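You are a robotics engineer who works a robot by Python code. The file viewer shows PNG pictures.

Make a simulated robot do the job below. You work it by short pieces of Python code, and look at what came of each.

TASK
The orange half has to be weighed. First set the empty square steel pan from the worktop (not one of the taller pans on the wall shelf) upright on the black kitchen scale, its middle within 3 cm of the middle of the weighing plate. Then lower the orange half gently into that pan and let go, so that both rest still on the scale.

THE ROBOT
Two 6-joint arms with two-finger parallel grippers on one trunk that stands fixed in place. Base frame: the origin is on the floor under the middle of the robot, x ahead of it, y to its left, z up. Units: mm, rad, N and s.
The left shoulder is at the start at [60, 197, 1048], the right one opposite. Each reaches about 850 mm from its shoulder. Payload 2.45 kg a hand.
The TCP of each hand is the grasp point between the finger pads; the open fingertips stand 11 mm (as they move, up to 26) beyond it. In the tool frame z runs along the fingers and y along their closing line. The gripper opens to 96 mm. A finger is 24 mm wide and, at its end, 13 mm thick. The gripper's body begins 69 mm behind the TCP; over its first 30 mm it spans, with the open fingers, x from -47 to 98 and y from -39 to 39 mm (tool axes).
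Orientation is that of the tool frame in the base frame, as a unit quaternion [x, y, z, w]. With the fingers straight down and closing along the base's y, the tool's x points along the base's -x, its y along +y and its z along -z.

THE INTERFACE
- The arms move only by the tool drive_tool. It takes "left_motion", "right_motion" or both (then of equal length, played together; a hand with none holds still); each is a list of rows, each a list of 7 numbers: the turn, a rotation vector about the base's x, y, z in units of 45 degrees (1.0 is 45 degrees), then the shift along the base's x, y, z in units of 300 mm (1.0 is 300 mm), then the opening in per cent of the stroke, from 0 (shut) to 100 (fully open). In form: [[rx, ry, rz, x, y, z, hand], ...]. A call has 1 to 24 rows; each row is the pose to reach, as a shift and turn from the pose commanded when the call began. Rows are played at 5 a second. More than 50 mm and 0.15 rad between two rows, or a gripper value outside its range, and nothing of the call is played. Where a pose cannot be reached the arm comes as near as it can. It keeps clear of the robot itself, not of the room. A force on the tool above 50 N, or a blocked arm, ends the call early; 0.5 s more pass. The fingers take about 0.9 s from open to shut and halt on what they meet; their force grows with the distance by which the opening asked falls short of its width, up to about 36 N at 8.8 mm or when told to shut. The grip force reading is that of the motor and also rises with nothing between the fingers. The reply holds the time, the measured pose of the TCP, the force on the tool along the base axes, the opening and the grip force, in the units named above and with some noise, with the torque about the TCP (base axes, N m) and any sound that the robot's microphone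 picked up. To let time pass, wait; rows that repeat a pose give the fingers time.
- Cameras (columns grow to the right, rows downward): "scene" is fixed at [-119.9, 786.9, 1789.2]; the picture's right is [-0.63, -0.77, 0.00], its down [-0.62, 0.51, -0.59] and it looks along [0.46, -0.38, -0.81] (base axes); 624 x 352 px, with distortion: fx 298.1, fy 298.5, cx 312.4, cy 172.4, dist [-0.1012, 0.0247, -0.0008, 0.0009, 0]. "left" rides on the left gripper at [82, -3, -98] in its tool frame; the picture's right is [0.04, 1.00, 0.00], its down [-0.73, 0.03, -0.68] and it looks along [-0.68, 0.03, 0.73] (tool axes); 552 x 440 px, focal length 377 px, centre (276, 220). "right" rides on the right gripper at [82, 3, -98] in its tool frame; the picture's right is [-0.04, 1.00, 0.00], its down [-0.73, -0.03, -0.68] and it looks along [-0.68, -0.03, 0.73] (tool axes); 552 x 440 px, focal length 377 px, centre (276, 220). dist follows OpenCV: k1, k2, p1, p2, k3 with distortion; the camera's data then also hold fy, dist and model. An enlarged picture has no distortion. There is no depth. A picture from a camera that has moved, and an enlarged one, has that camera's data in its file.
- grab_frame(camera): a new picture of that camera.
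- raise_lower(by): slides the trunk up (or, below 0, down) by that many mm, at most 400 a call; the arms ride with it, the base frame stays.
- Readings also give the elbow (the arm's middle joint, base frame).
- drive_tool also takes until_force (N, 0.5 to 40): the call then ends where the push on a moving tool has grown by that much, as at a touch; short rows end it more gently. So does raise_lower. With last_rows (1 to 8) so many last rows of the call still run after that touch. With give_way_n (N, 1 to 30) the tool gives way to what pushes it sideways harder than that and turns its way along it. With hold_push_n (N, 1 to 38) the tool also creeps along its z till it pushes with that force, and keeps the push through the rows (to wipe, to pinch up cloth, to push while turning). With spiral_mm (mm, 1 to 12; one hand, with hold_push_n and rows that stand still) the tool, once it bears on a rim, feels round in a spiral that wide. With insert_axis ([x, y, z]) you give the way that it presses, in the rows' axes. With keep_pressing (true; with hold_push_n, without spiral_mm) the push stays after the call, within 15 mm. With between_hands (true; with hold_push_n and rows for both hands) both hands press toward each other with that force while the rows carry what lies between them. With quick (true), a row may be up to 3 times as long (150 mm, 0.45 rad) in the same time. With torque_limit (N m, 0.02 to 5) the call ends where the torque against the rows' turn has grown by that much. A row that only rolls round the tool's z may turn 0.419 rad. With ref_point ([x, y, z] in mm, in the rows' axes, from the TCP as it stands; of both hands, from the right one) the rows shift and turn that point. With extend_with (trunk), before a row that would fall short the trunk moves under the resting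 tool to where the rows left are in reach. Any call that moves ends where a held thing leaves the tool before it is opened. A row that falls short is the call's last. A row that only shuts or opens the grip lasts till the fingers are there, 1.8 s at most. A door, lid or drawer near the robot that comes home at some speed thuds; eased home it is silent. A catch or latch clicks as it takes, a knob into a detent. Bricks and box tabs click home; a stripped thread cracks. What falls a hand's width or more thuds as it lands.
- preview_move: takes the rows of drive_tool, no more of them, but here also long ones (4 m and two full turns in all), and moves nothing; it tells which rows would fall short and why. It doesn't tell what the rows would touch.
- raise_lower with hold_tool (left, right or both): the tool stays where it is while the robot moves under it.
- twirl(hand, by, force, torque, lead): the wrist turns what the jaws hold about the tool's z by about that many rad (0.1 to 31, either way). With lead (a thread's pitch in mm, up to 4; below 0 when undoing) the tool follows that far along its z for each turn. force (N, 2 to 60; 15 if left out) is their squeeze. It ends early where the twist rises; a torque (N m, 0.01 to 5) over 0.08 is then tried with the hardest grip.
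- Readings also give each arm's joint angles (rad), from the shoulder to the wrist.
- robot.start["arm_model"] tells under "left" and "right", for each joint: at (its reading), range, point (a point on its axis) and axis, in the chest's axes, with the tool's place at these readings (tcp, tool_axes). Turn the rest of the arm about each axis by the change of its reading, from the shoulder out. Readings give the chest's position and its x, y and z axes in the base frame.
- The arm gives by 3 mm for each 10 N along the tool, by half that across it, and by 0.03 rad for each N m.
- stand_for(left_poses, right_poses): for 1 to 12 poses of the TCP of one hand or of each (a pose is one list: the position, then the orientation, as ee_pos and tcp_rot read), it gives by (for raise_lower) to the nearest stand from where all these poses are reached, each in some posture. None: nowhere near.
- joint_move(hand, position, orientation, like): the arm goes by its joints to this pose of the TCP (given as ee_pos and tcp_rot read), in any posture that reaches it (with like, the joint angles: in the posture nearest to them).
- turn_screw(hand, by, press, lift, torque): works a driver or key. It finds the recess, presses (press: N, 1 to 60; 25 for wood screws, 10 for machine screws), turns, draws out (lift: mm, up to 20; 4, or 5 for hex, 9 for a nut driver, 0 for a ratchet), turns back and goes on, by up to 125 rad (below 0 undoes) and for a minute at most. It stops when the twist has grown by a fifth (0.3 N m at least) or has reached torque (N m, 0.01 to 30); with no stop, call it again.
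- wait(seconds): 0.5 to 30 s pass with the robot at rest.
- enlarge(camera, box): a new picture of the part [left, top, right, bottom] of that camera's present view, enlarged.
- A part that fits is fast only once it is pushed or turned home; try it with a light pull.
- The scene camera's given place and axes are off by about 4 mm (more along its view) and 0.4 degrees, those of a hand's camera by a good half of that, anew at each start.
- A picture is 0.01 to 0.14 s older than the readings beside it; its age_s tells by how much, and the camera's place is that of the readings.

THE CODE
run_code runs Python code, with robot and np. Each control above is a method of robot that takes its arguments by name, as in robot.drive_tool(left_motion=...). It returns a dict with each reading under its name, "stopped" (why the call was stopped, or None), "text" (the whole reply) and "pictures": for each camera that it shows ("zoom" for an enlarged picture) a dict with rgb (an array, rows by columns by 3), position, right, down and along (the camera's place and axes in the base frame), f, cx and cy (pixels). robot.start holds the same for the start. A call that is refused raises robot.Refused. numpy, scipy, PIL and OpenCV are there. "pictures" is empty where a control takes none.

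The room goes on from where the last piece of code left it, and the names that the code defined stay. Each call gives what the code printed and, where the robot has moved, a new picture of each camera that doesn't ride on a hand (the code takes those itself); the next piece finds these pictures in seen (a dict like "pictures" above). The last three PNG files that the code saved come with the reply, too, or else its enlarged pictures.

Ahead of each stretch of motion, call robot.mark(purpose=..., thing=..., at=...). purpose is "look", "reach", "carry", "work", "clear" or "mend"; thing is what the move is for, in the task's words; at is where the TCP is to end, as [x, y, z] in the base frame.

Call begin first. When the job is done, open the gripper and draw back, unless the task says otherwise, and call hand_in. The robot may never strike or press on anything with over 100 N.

Request:
begin()

```text
The code runs in /workdir/runs/start0.
t: 0.0
left_ee_pos: [329.6, 383.6, 1238.2]
left_tcp_rot: [0.0, 1.0, 0.0, -0.001]
left_force: [0.0, 0.0, 0.4]
left_moment: [-0.01, -0.03, -0.03]
left_opening: 96.1
left_grasp_force: 0.0
left_joint angles: [0.126, -0.082, 0.0, 1.361, -0.356, 1.801, -0.218]
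left_elbow: [70.1, 317.1, 1361.5]
right_ee_pos: [371.1, 15.4, 1233.7]
right_tcp_rot: [0.0, 1.0, -0.001, 0.0]
right_force: [-0.4, 0.0, 0.1]
right_moment: [0.01, -0.02, 0.0]
right_opening: 95.9
right_grasp_force: 0.1
right_joint angles: [-0.829, 0.435, 0.0, 1.183, -0.239, 1.782, 0.81]
right_elbow: [175.1, -177.0, 1364.3]
trunk travel left (down, up): [-523.0, 67.0]
chest position: [1.0, -0.1, 1047.3]
chest axes: [[1.0, 0.0, -0.0004], [0.0, 1.0, 0.0], [0.0004, 0.0, 1.0]]
at 0 s; pictures: scene
```

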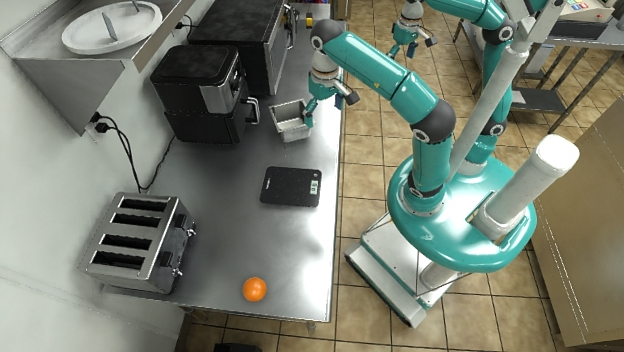

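```python
from PIL import Image
import cv2
print(robot.start.keys())
print(robot.start['arm_model'])
p=robot.start['pictures']['scene']
print({k:v for k,v in p.items() if k!='rgb'})
def save(p,name,scale=1):
    im=Image.fromarray(np.asarray(p['rgb']).astype(np.uint8))
    if scale!=1: im=im.resize((int(im.width*scale),int(im.height*scale)),Image.LANCZOS)
    im.save(name)
save(p,'scene.png',2)
L0=robot.grab_frame(camera='left')['pictures']['left']; save(L0,'l0.png',2)
R0=robot.grab_frame(camera='right')['pictures']['right']; save(R0,'r0.png',2)
print({k:v for k,v in L0.items() if k!='rgb'})
print({k:v for k,v in R0.items() if k!='rgb'})
```

```text
dict_keys(['stopped', 'text', 't', 'left_ee_pos', 'left_tcp_rot', 'left_force', 'left_moment', 'left_opening', 'left_grasp_force', 'left_joint angles', 'left_elbow', 'right_ee_pos', 'right_tcp_rot', 'right_force', 'right_moment', 'right_opening', 'right_grasp_force', 'right_joint angles', 'right_elbow', 'trunk travel left (down, up)', 'chest position', 'chest axes', 'pictures', 'arm_model'])
{'left': {'at': [0.12514, -0.08133, 0.0, 1.36171, -0.35675, 1.80031, -0.21764], 'range': [[-2.25147, 2.25147], [-1.46608, 2.05949], [0.0, 0.0], [0.03491, 2.56563], [-2.86234, 2.86234], [-2.00713, 2.00713], [-3.00197, 3.00197]], 'point': [[59.7, 142.9, -147.0], [59.6, 197.2, 1.5], [51.5, 230.5, 95.9], [67.6, 313.5, 317.3], [144.2, 343.2, 370.6], [328.6, 384.0, 414.9], [328.6, 384.0, 344.9]], 'axis': [[-0.0004, 0.3429, 0.9394], [-0.1246, 0.932, -0.3402], [0.0, 0.0, 0.0], [-0.1246, 0.932, -0.3402], [-0.9506, -0.2105, -0.2284], [-0.2161, 0.9764, -0.0003], [-0.0009, 0.0001, 1.0]], 'slides': [False, False, False, False, False, False, False], 'tcp': [328.8, 384.0, 193.3], 'tool_axes': [[-1.0, -0.0002, -0.0009], [-0.0002, 1.0, -0.0001], [0.0009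, -0.0001, -1.0]]}, 'right': {'at': [-0.82973, 0.43459, 0.0, 1.18264, -0.23876, 1.78128, 0.80983], 'range': [[-2.25147, 2.25147], [-1.46608, 2.05949], [0.0, 0.0], [0.03491, 2.56563], [-2.86234, 2.86234], [-2.00713, 2.00713], [-3.00197, 3.00197]], 'point': [[59.7, -143.0, -147.0], [59.6, -197.2, 1.5], [88.1, -199.2, 97.8], [176.4, -176.2, 316.6], [239.0, -122.6, 369.4], [369.8, 14.7, 410.0], [369.8, 14.8, 340.0]], 'axis': [[0.0004, 0.3429, -0.9394], [-0.7378, 0.6342, 0.2312], [0.0, 0.0, 0.0], [-0.7378, 0.6342, 0.2312], [0.6743, 0.7082, 0.2092], [-0.7242, 0.6896, 0.0], [0.0002, 0.0002, -1.0]], 'slides': [False, False, False, False, False, False, False], 'tcp': [369.9, 14.8, 188.4], 'tool_axes': [[-1.0, -0.0002, -0.0002], [-0.0002, 1.0, 0.0002], [0.0002, 0.0002, -1.0]]}}
{'position': array([-119.9,  786.9, 1789.2]), 'right': array([-0.6329, -0.7742,  0.    ]), 'down': array([-0.6236,  0.5098, -0.5926]), 'along': array([ 0.4588, -0.3751, -0.8055]), 'f': 298.1, 'cx': 312.4, 'cy': 172.4, 'fy': 298.5, 'dist': array([-0.1012,  0.0247, -0.0008,  0.0009,  0.    ]), 'model': 'radial', 'age_s': 0.055}
{'position': array([ 247.6,  381.9, 1336.5]), 'right': array([-3.840e-02,  9.993e-01, -8.000e-04]), 'down': array([0.734 , 0.0287, 0.6786]), 'along': array([ 0.6781,  0.0255, -0.7345]), 'f': 376.6, 'cx': 276.0, 'cy': 220.0, 'age_s': 0.025}
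{'position': array([ 288.2,   18.2, 1330.3]), 'right': array([ 0.0403,  0.9992, -0.0028]), 'down': array([ 0.7333, -0.0276,  0.6794]), 'along': array([ 0.6787, -0.0295, -0.7338]), 'f': 376.6, 'cx': 276.0, 'cy': 220.0, 'age_s': 0.038}
at 0 s; pictures: scene.png, l0.png, r0.png
```

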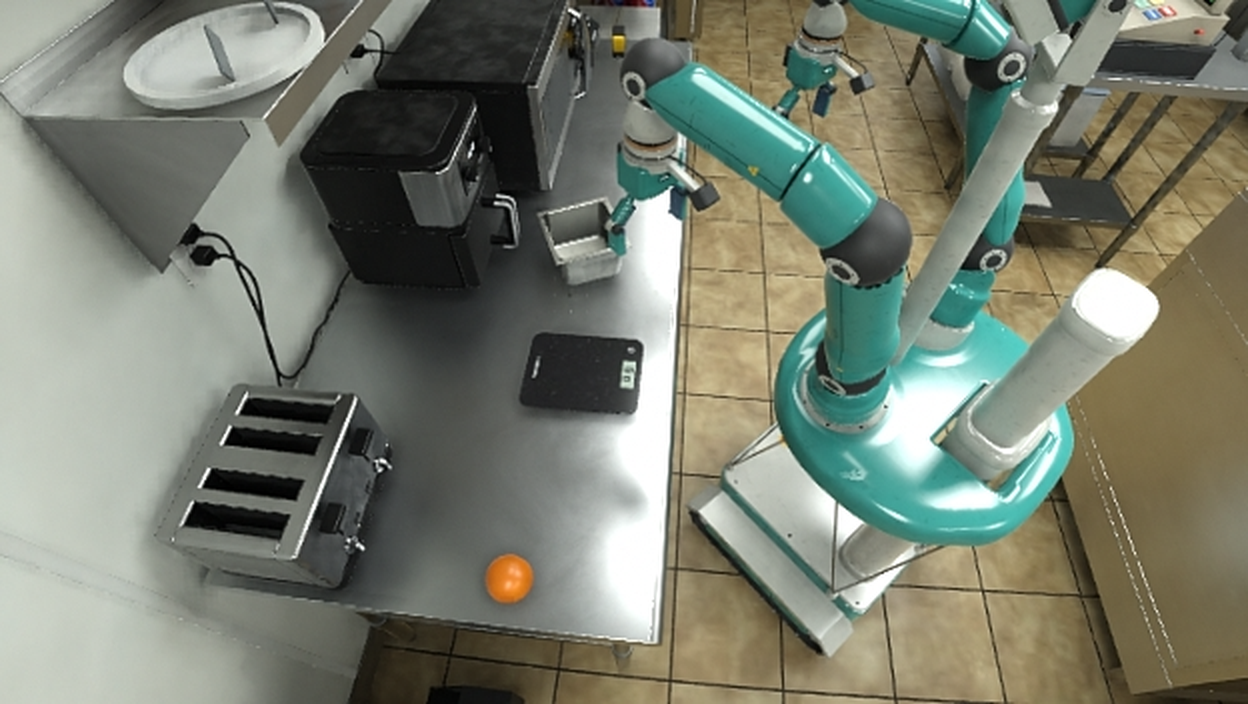

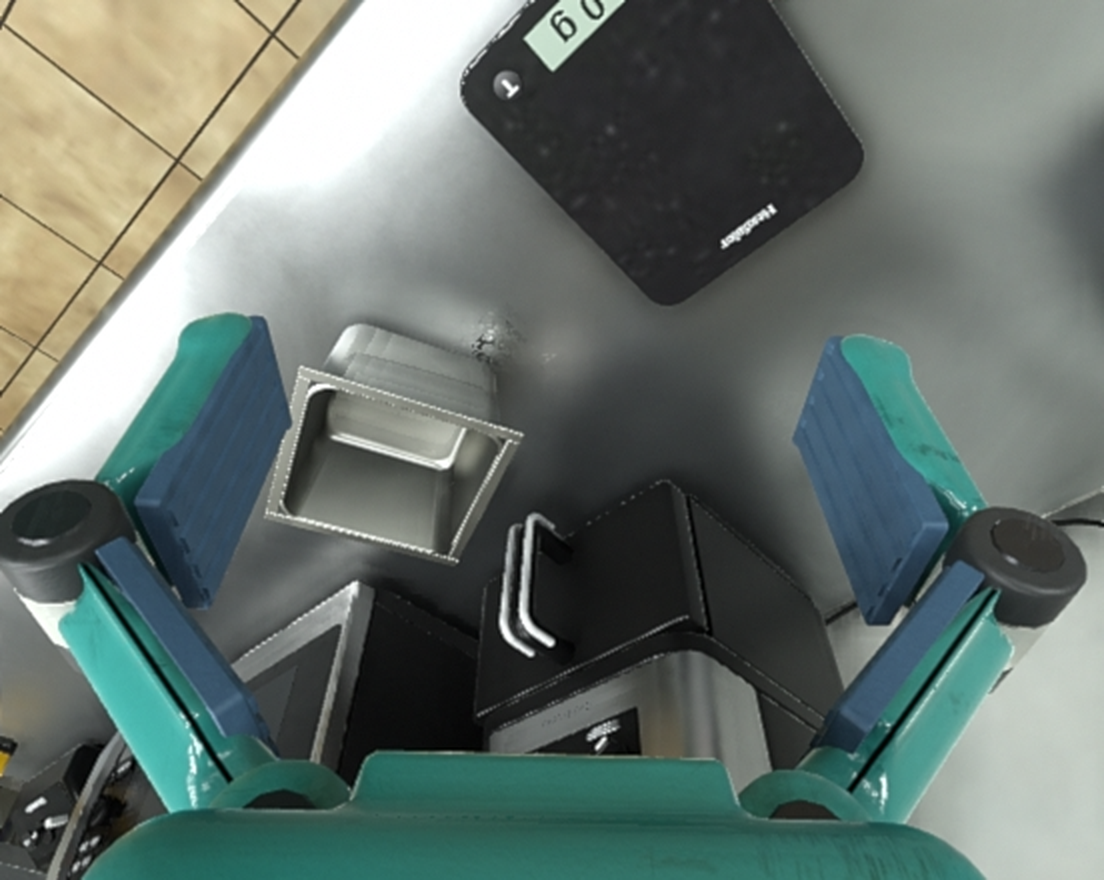

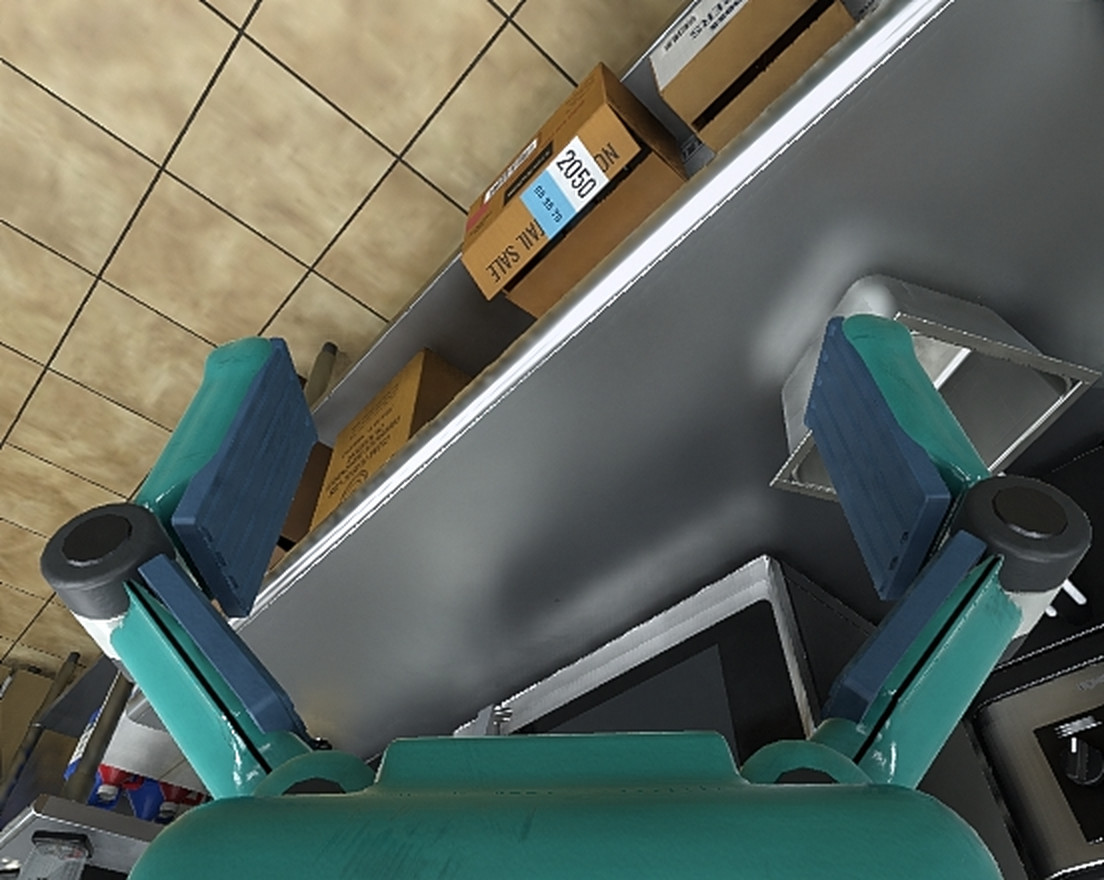

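```python
def zoom(cam,box,name):
    r=robot.enlarge(camera=cam,box=box); p=r['pictures']['zoom']; save(p,name); print(name,p['rgb'].shape,{k:v for k,v in p.items() if k!='rgb'}); return p
Zs_pan=zoom('scene',[250,85,340,155],'zs_pan.png')
Zs_scale=zoom('scene',[245,150,340,220],'zs_scale.png')
Zs_or=zoom('scene',[220,262,290,316],'zs_or.png')
```

```text
zs_pan.png (350, 624, 3) {'position': array([-119.9,  786.9, 1789.2]), 'right': array([-0.6329, -0.7742,  0.    ]), 'down': array([-0.6236,  0.5098, -0.5926]), 'along': array([ 0.4588, -0.3751, -0.8055]), 'f': 1469.7, 'cx': 399.1, 'cy': 436.0, 'age_s': 0.055}
zs_scale.png (350, 624, 3) {'position': array([-119.9,  786.9, 1789.2]), 'right': array([-0.6329, -0.7742,  0.    ]), 'down': array([-0.6236,  0.5098, -0.5926]), 'along': array([ 0.4588, -0.3751, -0.8055]), 'f': 1483.2, 'cx': 412.2, 'cy': 111.6, 'age_s': 0.055}
zs_or.png (350, 624, 3) {'position': array([-119.9,  786.9, 1789.2]), 'right': array([-0.6329, -0.7742,  0.    ]), 'down': array([-0.6236,  0.5098, -0.5926]), 'along': array([ 0.4588, -0.3751, -0.8055]), 'f': 1796.6, 'cx': 668.7, 'cy': -545.3, 'age_s': 0.055}
at 0 s; pictures: zs_pan.png, zs_scale.png, zs_or.png
```

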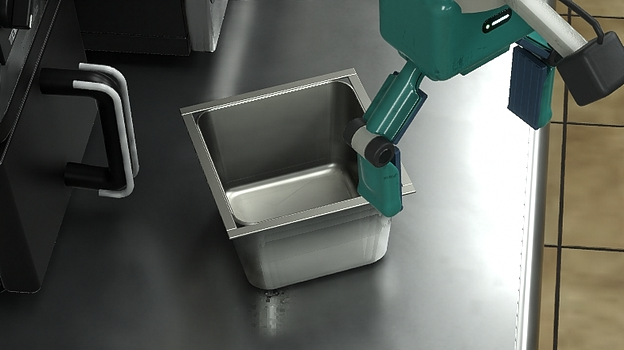

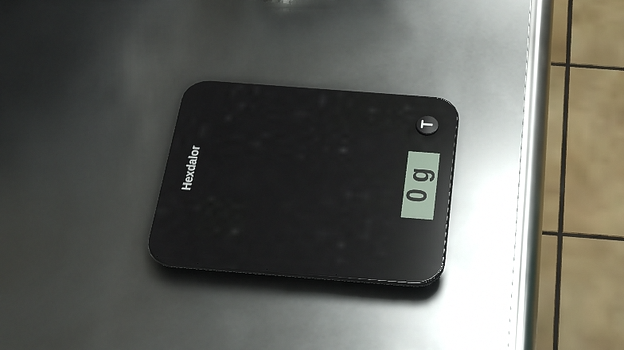

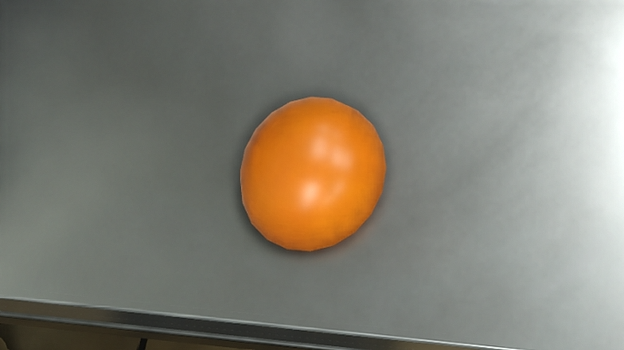

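```python
Zl_pan=zoom('left',[115,150,285,295],'zl_pan.png')
Zl_scale=zoom('left',[220,0,445,170],'zl_scale.png')
Zr_pan=zoom('right',[375,120,552,270],'zr_pan.png')
for n,p in [('zl_pan.png',Zl_pan),('zl_scale.png',Zl_scale),('zr_pan.png',Zr_pan)]: save(p,n,2)
```

```text
zl_pan.png (440, 552, 3) {'position': array([ 247.6,  381.9, 1336.5]), 'right': array([-3.840e-02,  9.993e-01, -8.000e-04]), 'down': array([0.734 , 0.0287, 0.6786]), 'along': array([ 0.6781,  0.0255, -0.7345]), 'f': 1142.9, 'cx': 506.6, 'cy': 212.4, 'age_s': 0.025}
zl_scale.png (440, 552, 3) {'position': array([ 247.6,  381.9, 1336.5]), 'right': array([-3.840e-02,  9.993e-01, -8.000e-04]), 'down': array([0.734 , 0.0287, 0.6786]), 'along': array([ 0.6781,  0.0255, -0.7345]), 'f': 924.0, 'cx': 137.4, 'cy': 539.7, 'age_s': 0.025}
zr_pan.png (440, 552, 3) {'position': array([ 288.2,   18.2, 1330.3]), 'right': array([ 0.0403,  0.9992, -0.0028]), 'down': array([ 0.7333, -0.0276,  0.6794]), 'along': array([ 0.6787, -0.0295, -0.7338]), 'f': 1104.8, 'cx': -257.6, 'cy': 293.3, 'age_s': 0.038}
at 0 s; pictures: zl_pan.png, zl_scale.png, zr_pan.png
```

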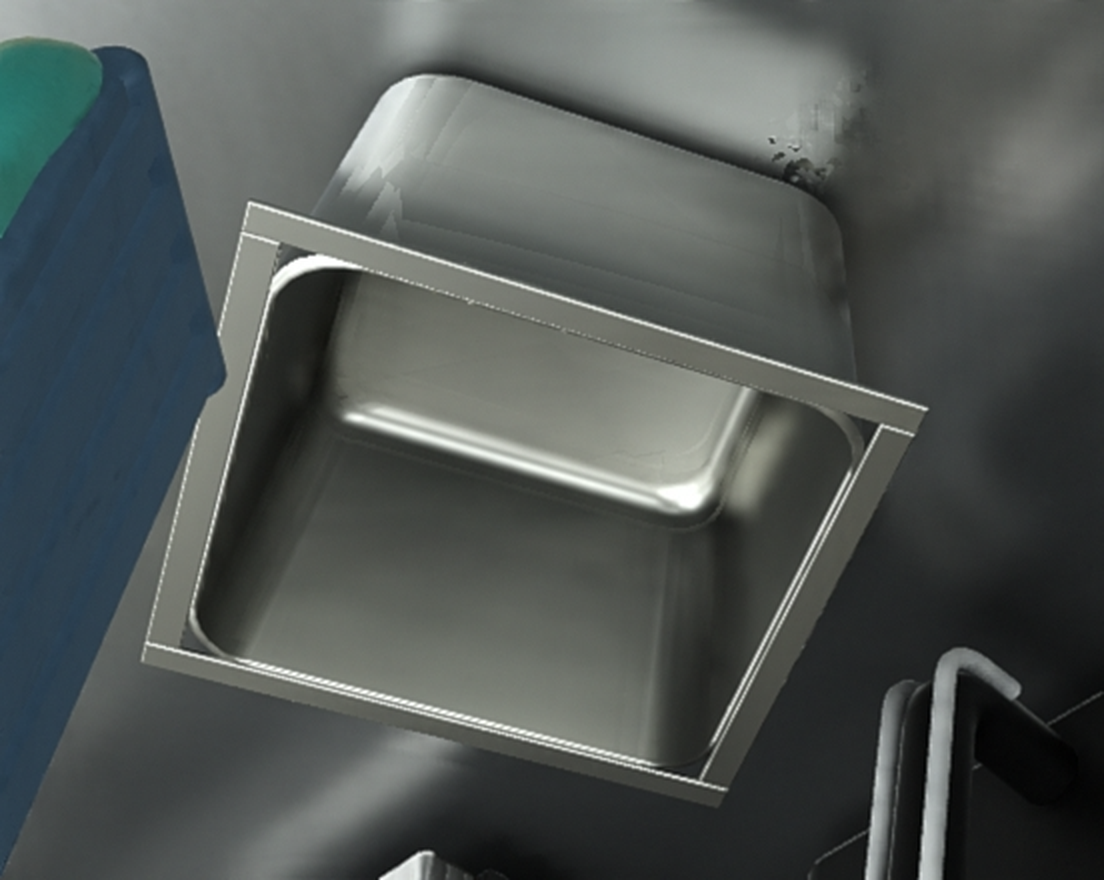

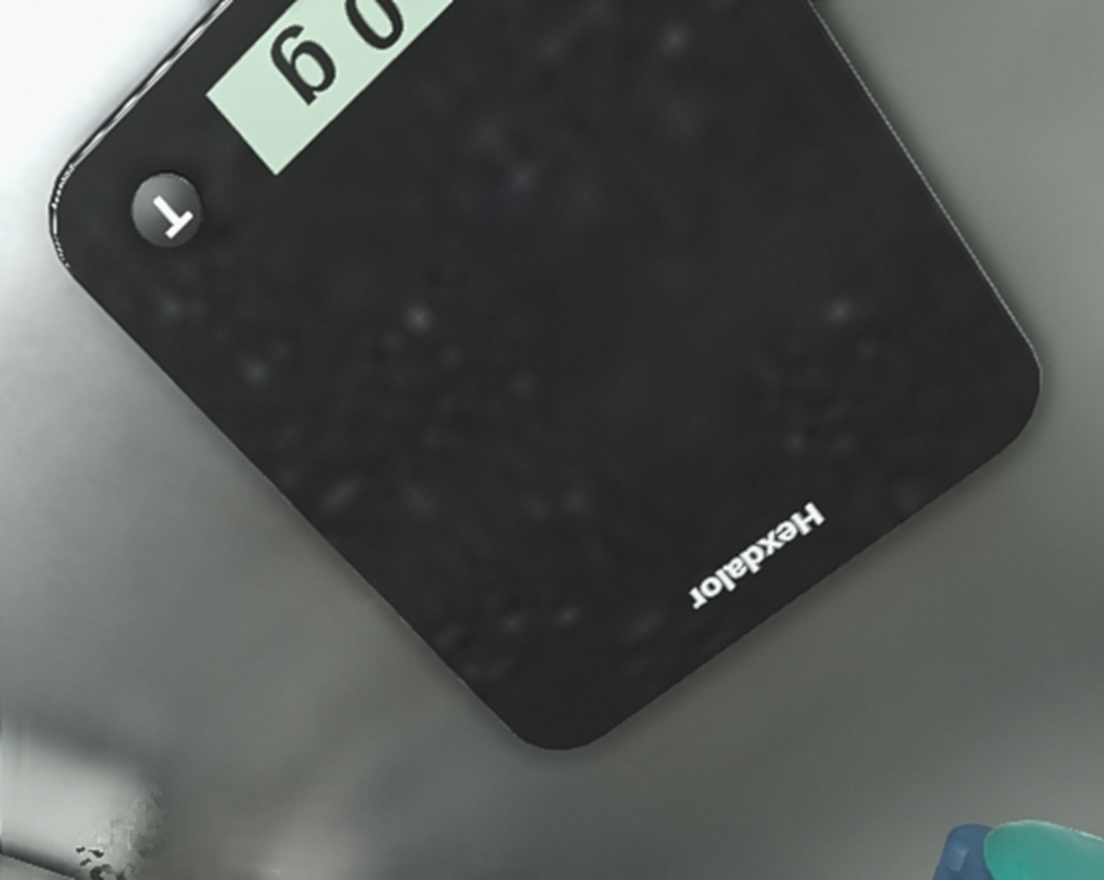

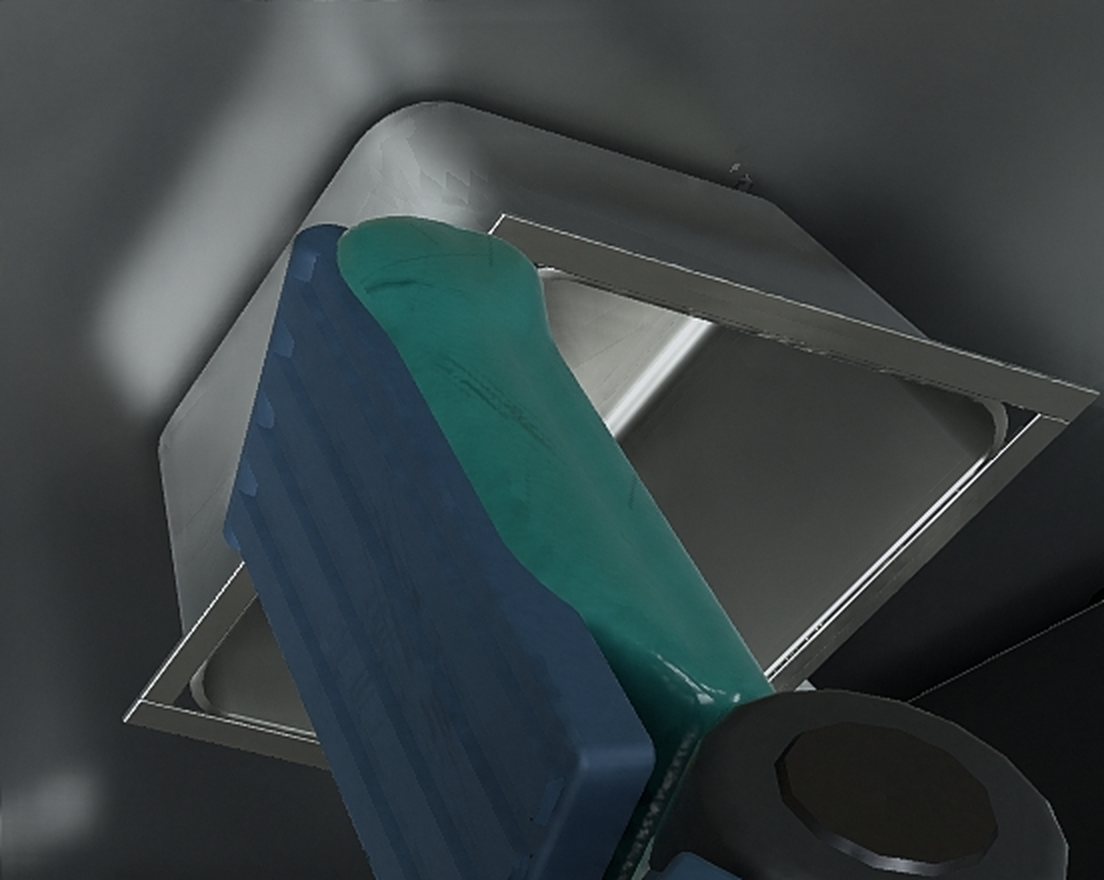

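```python
def ray(p,u,v):
    if 'dist' in p and p.get('dist') is not None:
        K=np.array([[p['f'],0,p['cx']],[0,p['fy'],p['cy']],[0,0,1.]])
        x,y=cv2.undistortPoints(np.array([[[u,v]]],float),K,np.array(p['dist']))[0,0]
    else:
        x=(u-p['cx'])/p['f']; y=(v-p['cy'])/p['f']
    d=x*np.array(p['right'])+y*np.array(p['down'])+np.array(p['along'])
    return np.array(p['position'],float),d/np.linalg.norm(d)
def tri(*obs):
    A=np.zeros((3,3));b=np.zeros(3);rs=[ray(*o) for o in obs]
    for o,d in rs:
        M=np.eye(3)-np.outer(d,d);A+=M;b+=M@o
    X=np.linalg.solve(A,b)
    return X,[round(float(np.linalg.norm(np.cross(X-o,d))),1) for o,d in rs]
def onz(p,u,v,z):
    o,d=ray(p,u,v);return o+d*(z-o[2])/d[2]
def proj(p,X):
    d=np.array(X,float)-p['position'];z=d@p['along']
    return np.array([p['cx']+p['f']*(d@p['right'])/z,p['cy']+p['f']*(d@p['down'])/z])
np.set_printoptions(precision=1,suppress=True)
# pan corners: A near -y, B near +y, C far +y, D far -y
print('A',tri((Zl_pan,249/2,202/2),(Zr_pan,504/2,214/2),(Zs_pan,415,191)))
print('B',tri((Zl_pan,928/2,409/2),(Zr_pan,1100/2,393/2),(Zs_pan,229,238)))
print('C',tri((Zl_pan,720/2,806/2),(Zs_pan,180,108)))
print('D',tri((Zl_pan,142/2,660/2),(Zr_pan,124/2,720/2),(Zs_pan,354,68)))
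print('A',tri((Zl_pan,249/2,202/2),(Zr_pan,504/2,214/2)))
print('B',tri((Zl_pan,928/2,409/2),(Zr_pan,1100/2,393/2)))
print('D',tri((Zl_pan,142/2,660/2),(Zr_pan,124/2,720/2)))
print('T',tri((Zl_scale,170/2,212/2),(Zs_scale,427,124)))
print('disp1',tri((Zl_scale,207/2,95/2),(Zs_scale,440,153.5)))
print('disp2',tri((Zl_scale,276/2,174/2),(Zs_scale,409,151)))
print('H',tri((Zl_scale,817/2,510/2),(Zs_scale,186,189)))
print('r',tri((Zl_scale,692/2,602/2),(Zs_scale,197,145)))
```

```text
A (array([555.8, 222.4, 934.2]), [4.3, 0.8, 3.8])
B (array([610.1, 371.4, 933.9]), [5.4, 2.0, 4.0])
C (array([741. , 322.4, 954.1]), [1.6, 1.6])
D (array([707.5, 166.4, 935.3]), [4.5, 1.2, 3.4])
A (array([560.1, 224.1, 930.3]), [1.5, 1.5])
B (array([616.6, 375.1, 928.5]), [2.4, 2.4])
D (array([713.9, 167.3, 930.9]), [1.8, 1.8])
T (array([391.3, 360. , 871.6]), [4.9, 4.9])
disp1 (array([366.7, 368. , 866.6]), [5.2, 5.2])
disp2 (array([382.8, 384.9, 867.8]), [5.1, 5.1])
H (array([461. , 533.7, 868.6]), [4.8, 4.8])
r (array([487.9, 505.1, 870.4]), [4.9, 4.9])
at 0 s; pictures: none, as the robot has not moved
```

```python
Zs_mid=zoom('scene',[225,60,345,150],'zs_mid.png'); save(Zs_mid,'zs_mid.png',2)
Zl_mid=zoom('left',[110,220,360,400],'zl_mid.png'); save(Zl_mid,'zl_mid.png',2)
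Zr_mid=zoom('right',[300,230,552,400],'zr_mid.png'); save(Zr_mid,'zr_mid.png',2)
```

```text
zs_mid.png (350, 624, 3) {'position': array([-119.9,  786.9, 1789.2]), 'right': array([-0.6, -0.8,  0. ]), 'down': array([-0.6,  0.5, -0.6]), 'along': array([ 0.5, -0.4, -0.8]), 'f': 1128.9, 'cx': 418.8, 'cy': 434.8, 'age_s': 0.055}
zl_mid.png (440, 552, 3) {'position': array([ 247.6,  381.9, 1336.5]), 'right': array([-0.,  1., -0.]), 'down': array([0.7, 0. , 0.7]), 'along': array([ 0.7,  0. , -0.7]), 'f': 831.6, 'cx': 366.5, 'cy': 21.3, 'age_s': 0.025}
zr_mid.png (440, 552, 3) {'position': array([ 288.2,   18.2, 1330.3]), 'right': array([ 0.,  1., -0.]), 'down': array([ 0.7, -0. ,  0.7]), 'along': array([ 0.7, -0. , -0.7]), 'f': 825.0, 'cx': -52.6, 'cy': 11.9, 'age_s': 0.038}
at 0 s; pictures: zs_mid.png, zl_mid.png, zr_mid.png
```

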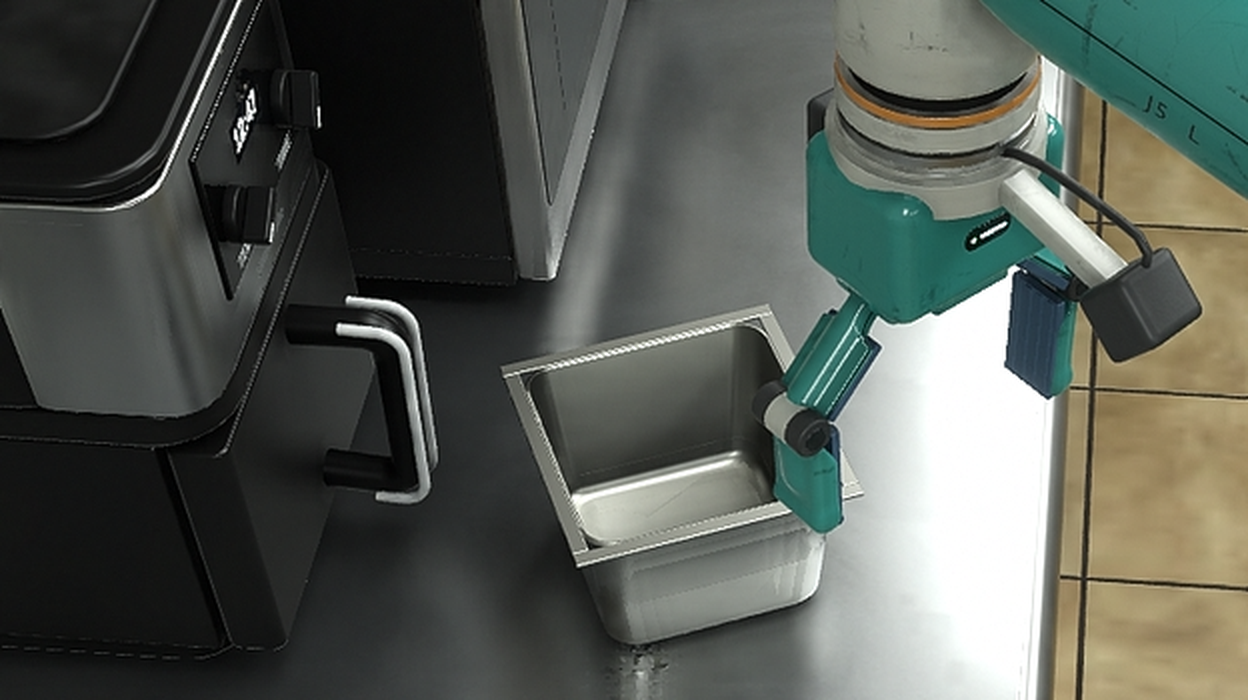

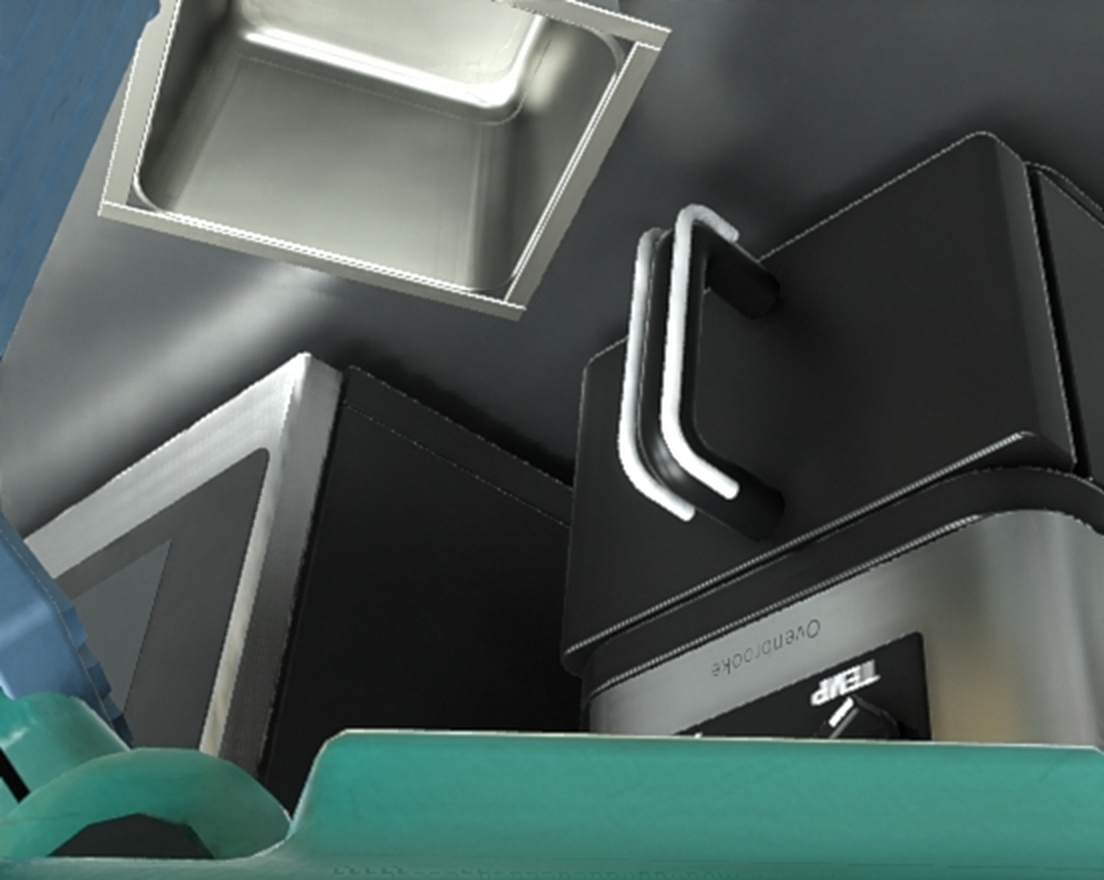

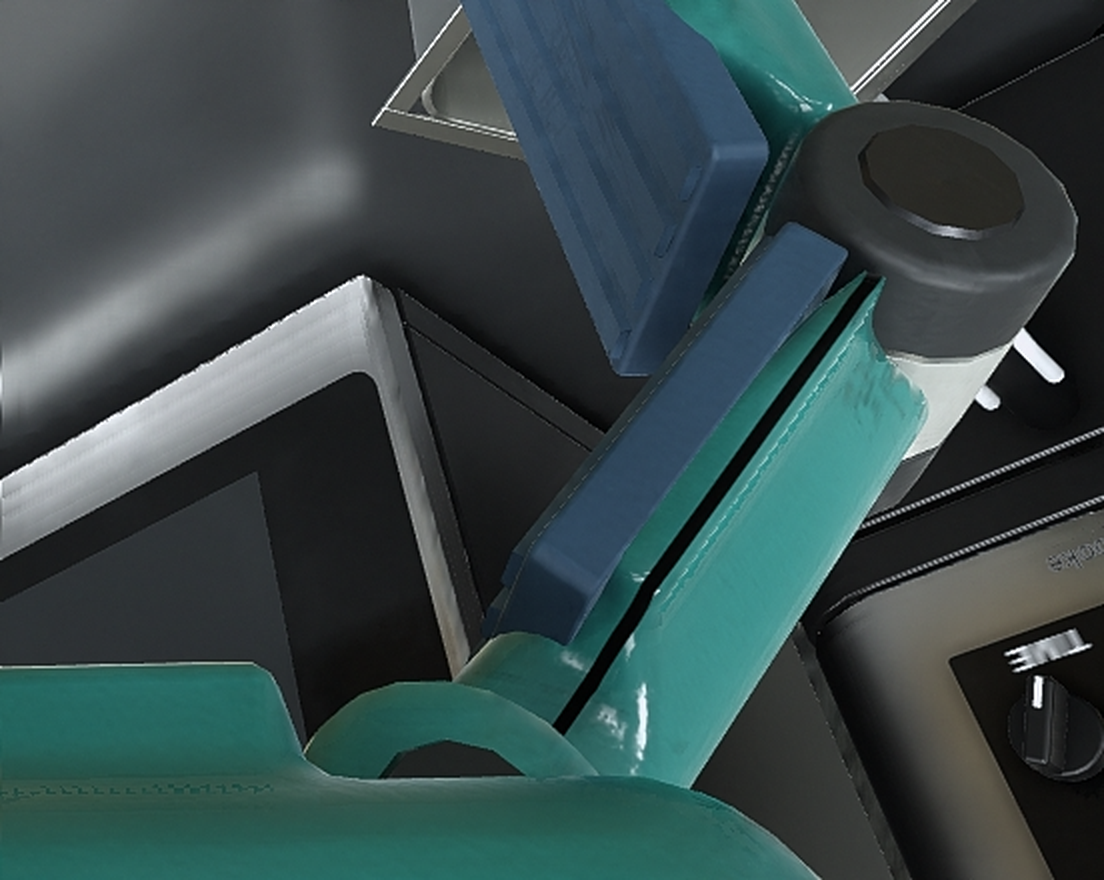

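```python
from scipy.spatial.transform import Rotation as Rot
from scipy.optimize import least_squares
def corr(p,c):
    q=dict(p);R=Rot.from_rotvec(c[3:6]).as_matrix()
    q['position']=np.array(p['position'])+c[:3]
    for k in('right','down','along'): q[k]=R@np.array(p[k])
    return q
h=lambda p,u,v:(p,u/2,v/2)
F={
'A':[('L',)+h(Zl_pan,249,202),('R',)+h(Zr_pan,504,214),('S',)+h(Zs_mid,863,492)],
'B':[('L',)+h(Zl_pan,928,409),('R',)+h(Zr_pan,1100,393),('S',)+h(Zs_mid,578,566)],
'C':[('L',)+h(Zl_pan,720,806),('S',)+h(Zs_mid,501,366)],
'D':[('L',)+h(Zl_pan,142,660),('R',)+h(Zr_pan,124,720),('S',)+h(Zs_mid,768,305)],
'd1':[('L',)+h(Zl_scale,207,95),('S',Zs_scale,440,153.5)],
'd2':[('L',)+h(Zl_scale,276,174),('S',Zs_scale,409,151)],
'H':[('L',)+h(Zl_scale,817,510),('S',Zs_scale,186,189.5)],
'r':[('L',)+h(Zl_scale,692,602),('S',Zs_scale,197,145)],
'oven':[('L',)+h(Zl_mid,305,353),('R',)+h(Zr_mid,362,276),('S',)+h(Zs_mid,555,279)],
'h1':[('L',)+h(Zl_mid,733,491),('R',)+h(Zr_mid,1057,378),('S',)+h(Zs_mid,338,330)],
'h2':[('L',)+h(Zl_mid,688,514),('R',)+h(Zr_mid,993,404),('S',)+h(Zs_mid,347,300)],
'h3':[('L',)+h(Zl_mid,735,235),('S',)+h(Zs_mid,377,496)],
'win':[('L',)+h(Zl_mid,171,540),('R',)+h(Zr_mid,257,472)],
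'panel':[('L',)+h(Zl_mid,920,632),('S',)+h(Zs_mid,229,299)],
}
def ba(F,extra=None):
    names=list(F);X0=np.array([tri(*[o[1:] for o in F[n]])[0] for n in names])
    ci={'S':0,'L':1,'R':2}
    def res(x):
        C=x[:18].reshape(3,6);X=dict(zip(names,x[18:].reshape(-1,3)));r=[]
        for n in names:
            for c,p,u,v in F[n]:
                r+=list((proj(corr(p,C[ci[c]]),X[n])-[u,v])/0.8)
        r+=list(C[0,:3]/4)+list(C[0,3:]/0.006)
        for i in(1,2): r+=list(C[i,:3]/2.5)+list(C[i,3:]/0.004)
        r+=[(X[n][2]-X['A'][2])/0.3 for n in 'BCD']
        r+=[(X[n][2]-X['d1'][2])/0.5 for n in ('d2','H','r')]
        r+=list((X['A']+X['C']-X['B']-X['D'])/0.5)
        r+=[(np.linalg.norm(X['A']-X['C'])-np.linalg.norm(X['B']-X['D']))/0.5]
        return np.array(r)
    s=least_squares(res,np.r_[np.zeros(18),X0.ravel()],x_scale=np.r_[np.tile([1,1,1,.002,.002,.002],3),np.ones(X0.size)],loss='soft_l1',f_scale=2)
    C=s.x[:18].reshape(3,6);X=dict(zip(names,s.x[18:].reshape(-1,3)))
    sd=np.sqrt(np.diag(np.linalg.inv(s.jac.T@s.jac)))
    for i in range(3): print(C[i,:3],np.degrees(C[i,3:]).round(2).tolist())
    for j,n in enumerate(names): print(n,X[n],'sd',sd[18+3*j:21+3*j],[ (c,(proj(corr(p,C[ci[c]]),X[n])-[u,v]).round(1).tolist()) for c,p,u,v in F[n]])
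    return C,X
C,X=ba(F)
print(np.linalg.norm(X['A']-X['B']),np.linalg.norm(X['A']-X['D']))
```

```text
[1.7 1.7 0.2] [0.36, -0.28, -0.1]
[ 0.1 -0.7 -1.7] [-0.17, 0.14, 0.14]
[-0.8  0.1  1.6] [0.24, -0.07, 0.02]
A [557.4 224.9 933.7] sd [3.  2.1 3.5] [('L', [0.3, 0.1]), ('R', [-0.3, -0.2]), ('S', [0.5, 0.5])]
B [612.  374.2 933.6] sd [3.2 2.3 3.5] [('L', [-0.3, -0.1]), ('R', [0.3, 0.4]), ('S', [-0.2, -0.1])]
C [765.5 318.  933.7] sd [4.1 2.4 3.5] [('L', [-0.3, -0.0]), ('S', [-0.2, 0.7])]
D [710.8 168.7 933.7] sd [3.9 2.3 3.5] [('L', [0.2, 0.4]), ('R', [0.1, -0.1]), ('S', [0.4, -0.2])]
d1 [372.  368.6 857.9] sd [2.4 2.2 3.8] [('L', [0.1, -0.1]), ('S', [-0.1, -0.3])]
d2 [388.8 385.5 857.9] sd [2.5 2.2 3.8] [('L', [-0.0, -0.1]), ('S', [-0.1, -0.0])]
H [468.5 536.6 857.9] sd [2.8 2.5 3.8] [('L', [0.1, 0.1]), ('S', [0.2, -0.1])]
r [497.1 507.6 858. ] sd [2.9 2.5 3.8] [('L', [-0.3, -0.2]), ('S', [-0.4, 0.1])]
oven [885.1 206.2 863.6] sd [5.5 2.6 4.5] [('L', [-0.1, -0.1]), ('R', [0.1, -0.2]), ('S', [-0.2, -0.3])]
h1 [781.4 401.8 996.8] sd [4.2 2.4 3.4] [('L', [0.1, -0.1]), ('R', [0.0, -0.5]), ('S', [-0.2, -0.9])]
h2 [796.6 385.8 997.3] sd [4.3 2.4 3.4] [('L', [0.3, -0.2]), ('R', [-0.1, 0.4]), ('S', [0.4, 0.2])]
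h3 [781.3 402.1 873.9] sd [4.9 2.6 4.6] [('L', [-0.1, 0.2]), ('S', [0.1, 0.3])]
win [933.1 152.9 933.3] sd [5.9 2.8 4.1] [('L', [-0.0, -0.2]), ('R', [0.0, 0.2])]
panel [ 761.   463.  1061.3] sd [4.1 2.5 3.1] [('L', [-0.1, 0.1]), ('S', [-0.0, 0.2])]
158.9852047418642 163.39601373980855
at 0 s; pictures: none, as the robot has not moved
```

```python
cS=lambda p:corr(p,C[0]); cL=lambda p:corr(p,C[1]); cR=lambda p:corr(p,C[2])
save(Zs_scale,'zs_scale.png',2)
Zs_or2=zoom('scene',[225,272,285,306],'zs_or2.png'); save(Zs_or2,'zs_or2.png',2)
Zs_edge=zoom('scene',[200,230,370,345],'zs_edge.png'); save(Zs_edge,'zs_edge.png',2)
```

```text
zs_or2.png (350, 624, 3) {'position': array([-119.9,  786.9, 1789.2]), 'right': array([-0.6, -0.8,  0. ]), 'down': array([-0.6,  0.5, -0.6]), 'along': array([ 0.5, -0.4, -0.8]), 'f': 2833.5, 'cx': 872.5, 'cy': -958.4, 'age_s': 0.055}
zs_edge.png (350, 624, 3) {'position': array([-119.9,  786.9, 1789.2]), 'right': array([-0.6, -0.8,  0. ]), 'down': array([-0.6,  0.5, -0.6]), 'along': array([ 0.5, -0.4, -0.8]), 'f': 845.7, 'cx': 394.8, 'cy': -164.1, 'age_s': 0.055}
at 0 s; pictures: zs_scale.png, zs_or2.png, zs_edge.png
```

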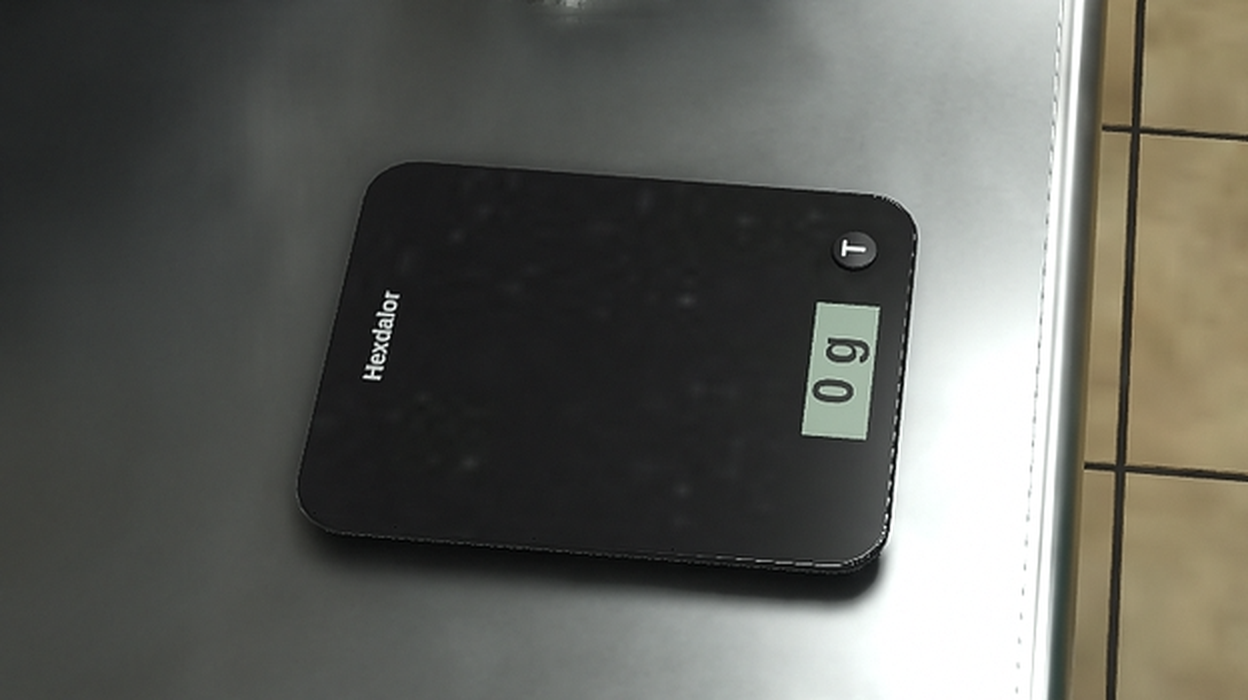

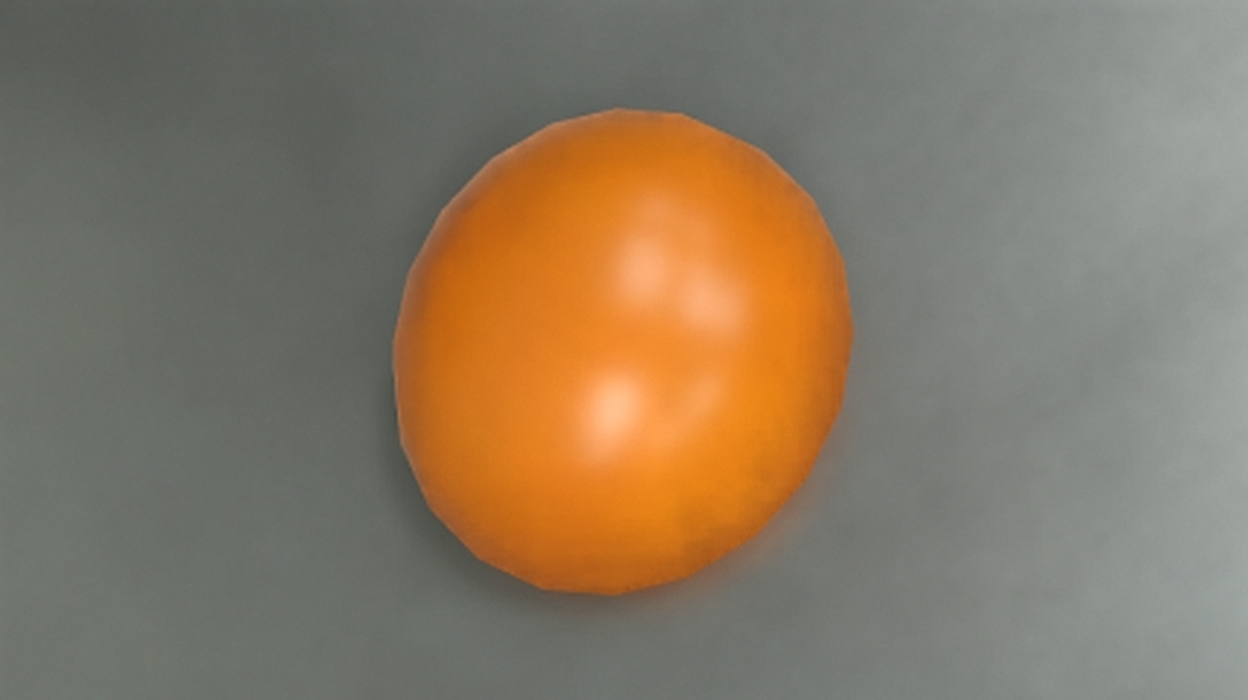

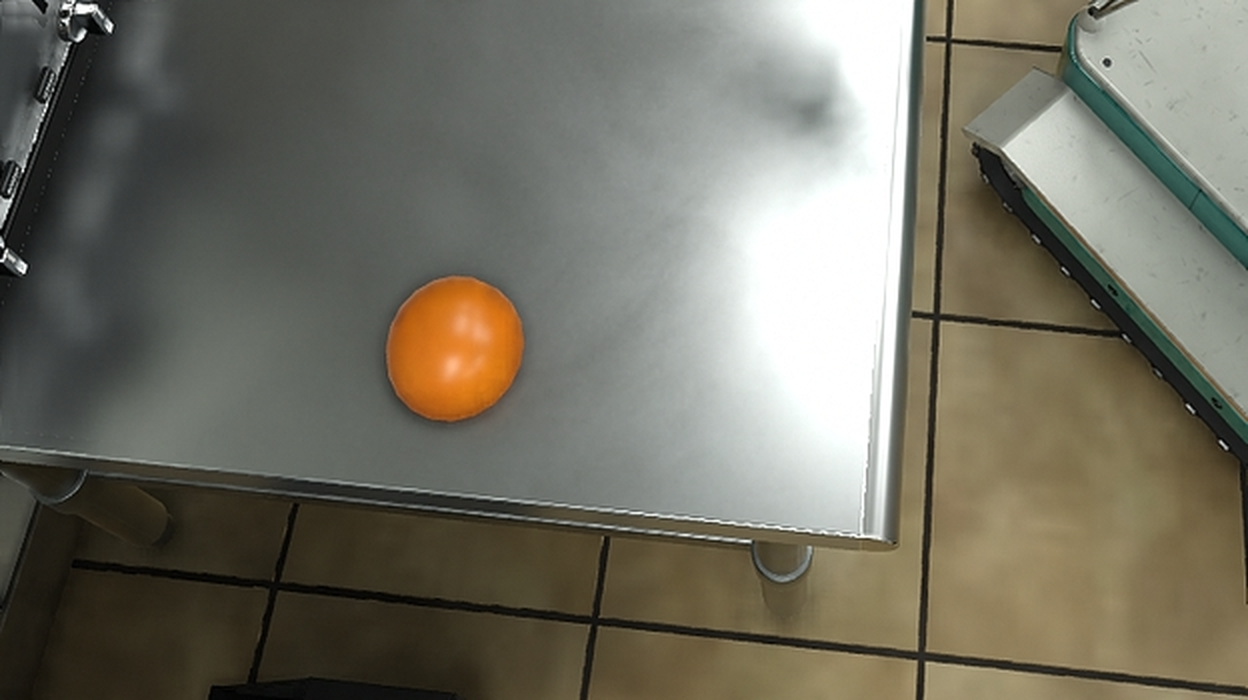

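```python
def line(a,b): return np.cross([*a,1],[*b,1])
ls=[line((420,162),(872,194)),line((917,235),(886,530)),line((340,533),(835,565)),line((366,190),(298,485))]
cs=[]
for i in range(4):
    q=np.cross(ls[i],ls[(i+1)%4]).astype(float);q/=q[2];cs.append(onz(cS(Zs_scale),q[0]/2,q[1]/2,858))
cs=np.array(cs);print(cs,cs.mean(0),[np.linalg.norm(cs[i]-cs[i-1]) for i in range(4)])
SC=cs.mean(0)
e=(cs[3]-cs[0])+(cs[2]-cs[1]);print('scale long axis',np.degrees(np.arctan2(e[1],e[0])))
ax=e/np.linalg.norm(e); ay=np.array([-ax[1],ax[0],0])
Tb=onz(cS(Zs_scale),854/2,249/2,860);print('T',Tb,(Tb-SC)@ax,(Tb-SC)@ay, 'Tedge',(onz(cS(Zs_scale),832/2,249/2,860)-SC)@ax,'disp',(X['d2']-SC)@ax)
PC=(X['A']+X['C'])/2;e=X['D']-X['A'];print('pan',PC,np.degrees(np.arctan2(e[1],e[0])))
def omask(p):
    hsv=cv2.cvtColor(np.asarray(p['rgb']).astype(np.uint8),cv2.COLOR_RGB2HSV)
    m=((hsv[...,0]<25)&(hsv[...,1]>150)&(hsv[...,2]>70)).astype(np.uint8)
    c=max(cv2.findContours(m,cv2.RETR_EXTERNAL,cv2.CHAIN_APPROX_NONE)[0],key=cv2.contourArea)[:,0,:]
    return c
c=omask(Zs_or2)
for z in(830,835,840):
    P=np.array([onz(cS(Zs_or2),u,v,z) for u,v in c]);print(z,cv2.fitEllipse(P[:,:2].astype(np.float32)))
# worktop seam line
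for z in (825,835,845):
    a=onz(cS(Zs_scale),1059/2,10/2,z);b=onz(cS(Zs_edge),861/2,530/2,z);print(z,a,b,np.degrees(np.arctan2(*(a-b)[1::-1])))
def topview(p,z,x0,x1,y0,y1,s=1.):
    xs=np.arange(x1,x0,-1/s);ys=np.arange(y1,y0,-1/s)
    G=np.stack(list(np.meshgrid(xs,ys,indexing='ij'))+[np.full((len(xs),len(ys)),z)],-1)-p['position']
    zz=G@p['along'];x=G@p['right']/zz;y=G@p['down']/zz
    if 'dist' in p:
        k1,k2,p1,p2,_=p['dist'];r2=x*x+y*y;k=1+k1*r2+k2*r2*r2
        x,y=x*k+2*p1*x*y+p2*(r2+2*x*x),y*k+p1*(r2+2*y*y)+2*p2*x*y
    return cv2.remap(np.asarray(p['rgb']).astype(np.uint8),(p['cx']+p['f']*x).astype(np.float32),(p['cy']+p.get('fy',p['f'])*y).astype(np.float32),cv2.INTER_CUBIC)
S0=robot.start['pictures']['scene']
Image.fromarray(topview(cS(S0),835,-100,1000,0,1200,0.9)).save('top.png')
Zl_edge=zoom('left',[0,0,240,200],'zl_edge.png'); save(Zl_edge,'zl_edge.png',2)
Zr_edge=zoom('right',[230,0,490,200],'zr_edge.png'); save(Zr_edge,'zr_edge.png',2)
```

```text
[[401.5 322.8 858. ]
 [284.  441.4 858. ]
 [433.7 597.2 858. ]
 [554.9 477.4 858. ]] [418.5 459.7 858. ] [np.float64(217.80005074132762), np.float64(166.96692693677292), np.float64(216.0680191846986), np.float64(170.39999017253177)]
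scale long axis 45.69112599523234
T [398.  359.8 860. ] -85.81558275960978 -55.07634376129023 Tedge -77.34251135690559 disp -73.87607249366893
pan [661.5 271.5 933.7] -20.13329717825012
830 ((195.20257568359375, 777.4686279296875), (72.56815338134766, 75.2922592163086), 79.25299835205078)
835 ((193.5690155029297, 777.5264282226562), (72.18994903564453, 74.89986419677734), 79.25309753417969)
840 ((191.9354705810547, 777.5841674804688), (71.81175994873047, 74.5074691772461), 79.25302124023438)
825 [458.2 196.4 825. ] [-13.  664.5 825. ] -44.812270733037195
835 [452.3 202.5 835. ] [-14.1 665.8 835. ] -44.81227073303718
845 [446.3 208.7 845. ] [-15.1 667.1 845. ] -44.81227073303719
zl_edge.png (440, 552, 3) {'position': array([ 247.6,  381.9, 1336.5]), 'right': array([-0.,  1., -0.]), 'down': array([0.7, 0. , 0.7]), 'along': array([ 0.7,  0. , -0.7]), 'f': 828.6, 'cx': 607.2, 'cy': 484.0, 'age_s': 0.025}
zr_edge.png (440, 552, 3) {'position': array([ 288.2,   18.2, 1330.3]), 'right': array([ 0.,  1., -0.]), 'down': array([ 0.7, -0. ,  0.7]), 'along': array([ 0.7, -0. , -0.7]), 'f': 799.6, 'cx': 97.7, 'cy': 467.1, 'age_s': 0.038}
at 0 s; pictures: top.png, zl_edge.png, zr_edge.png
```

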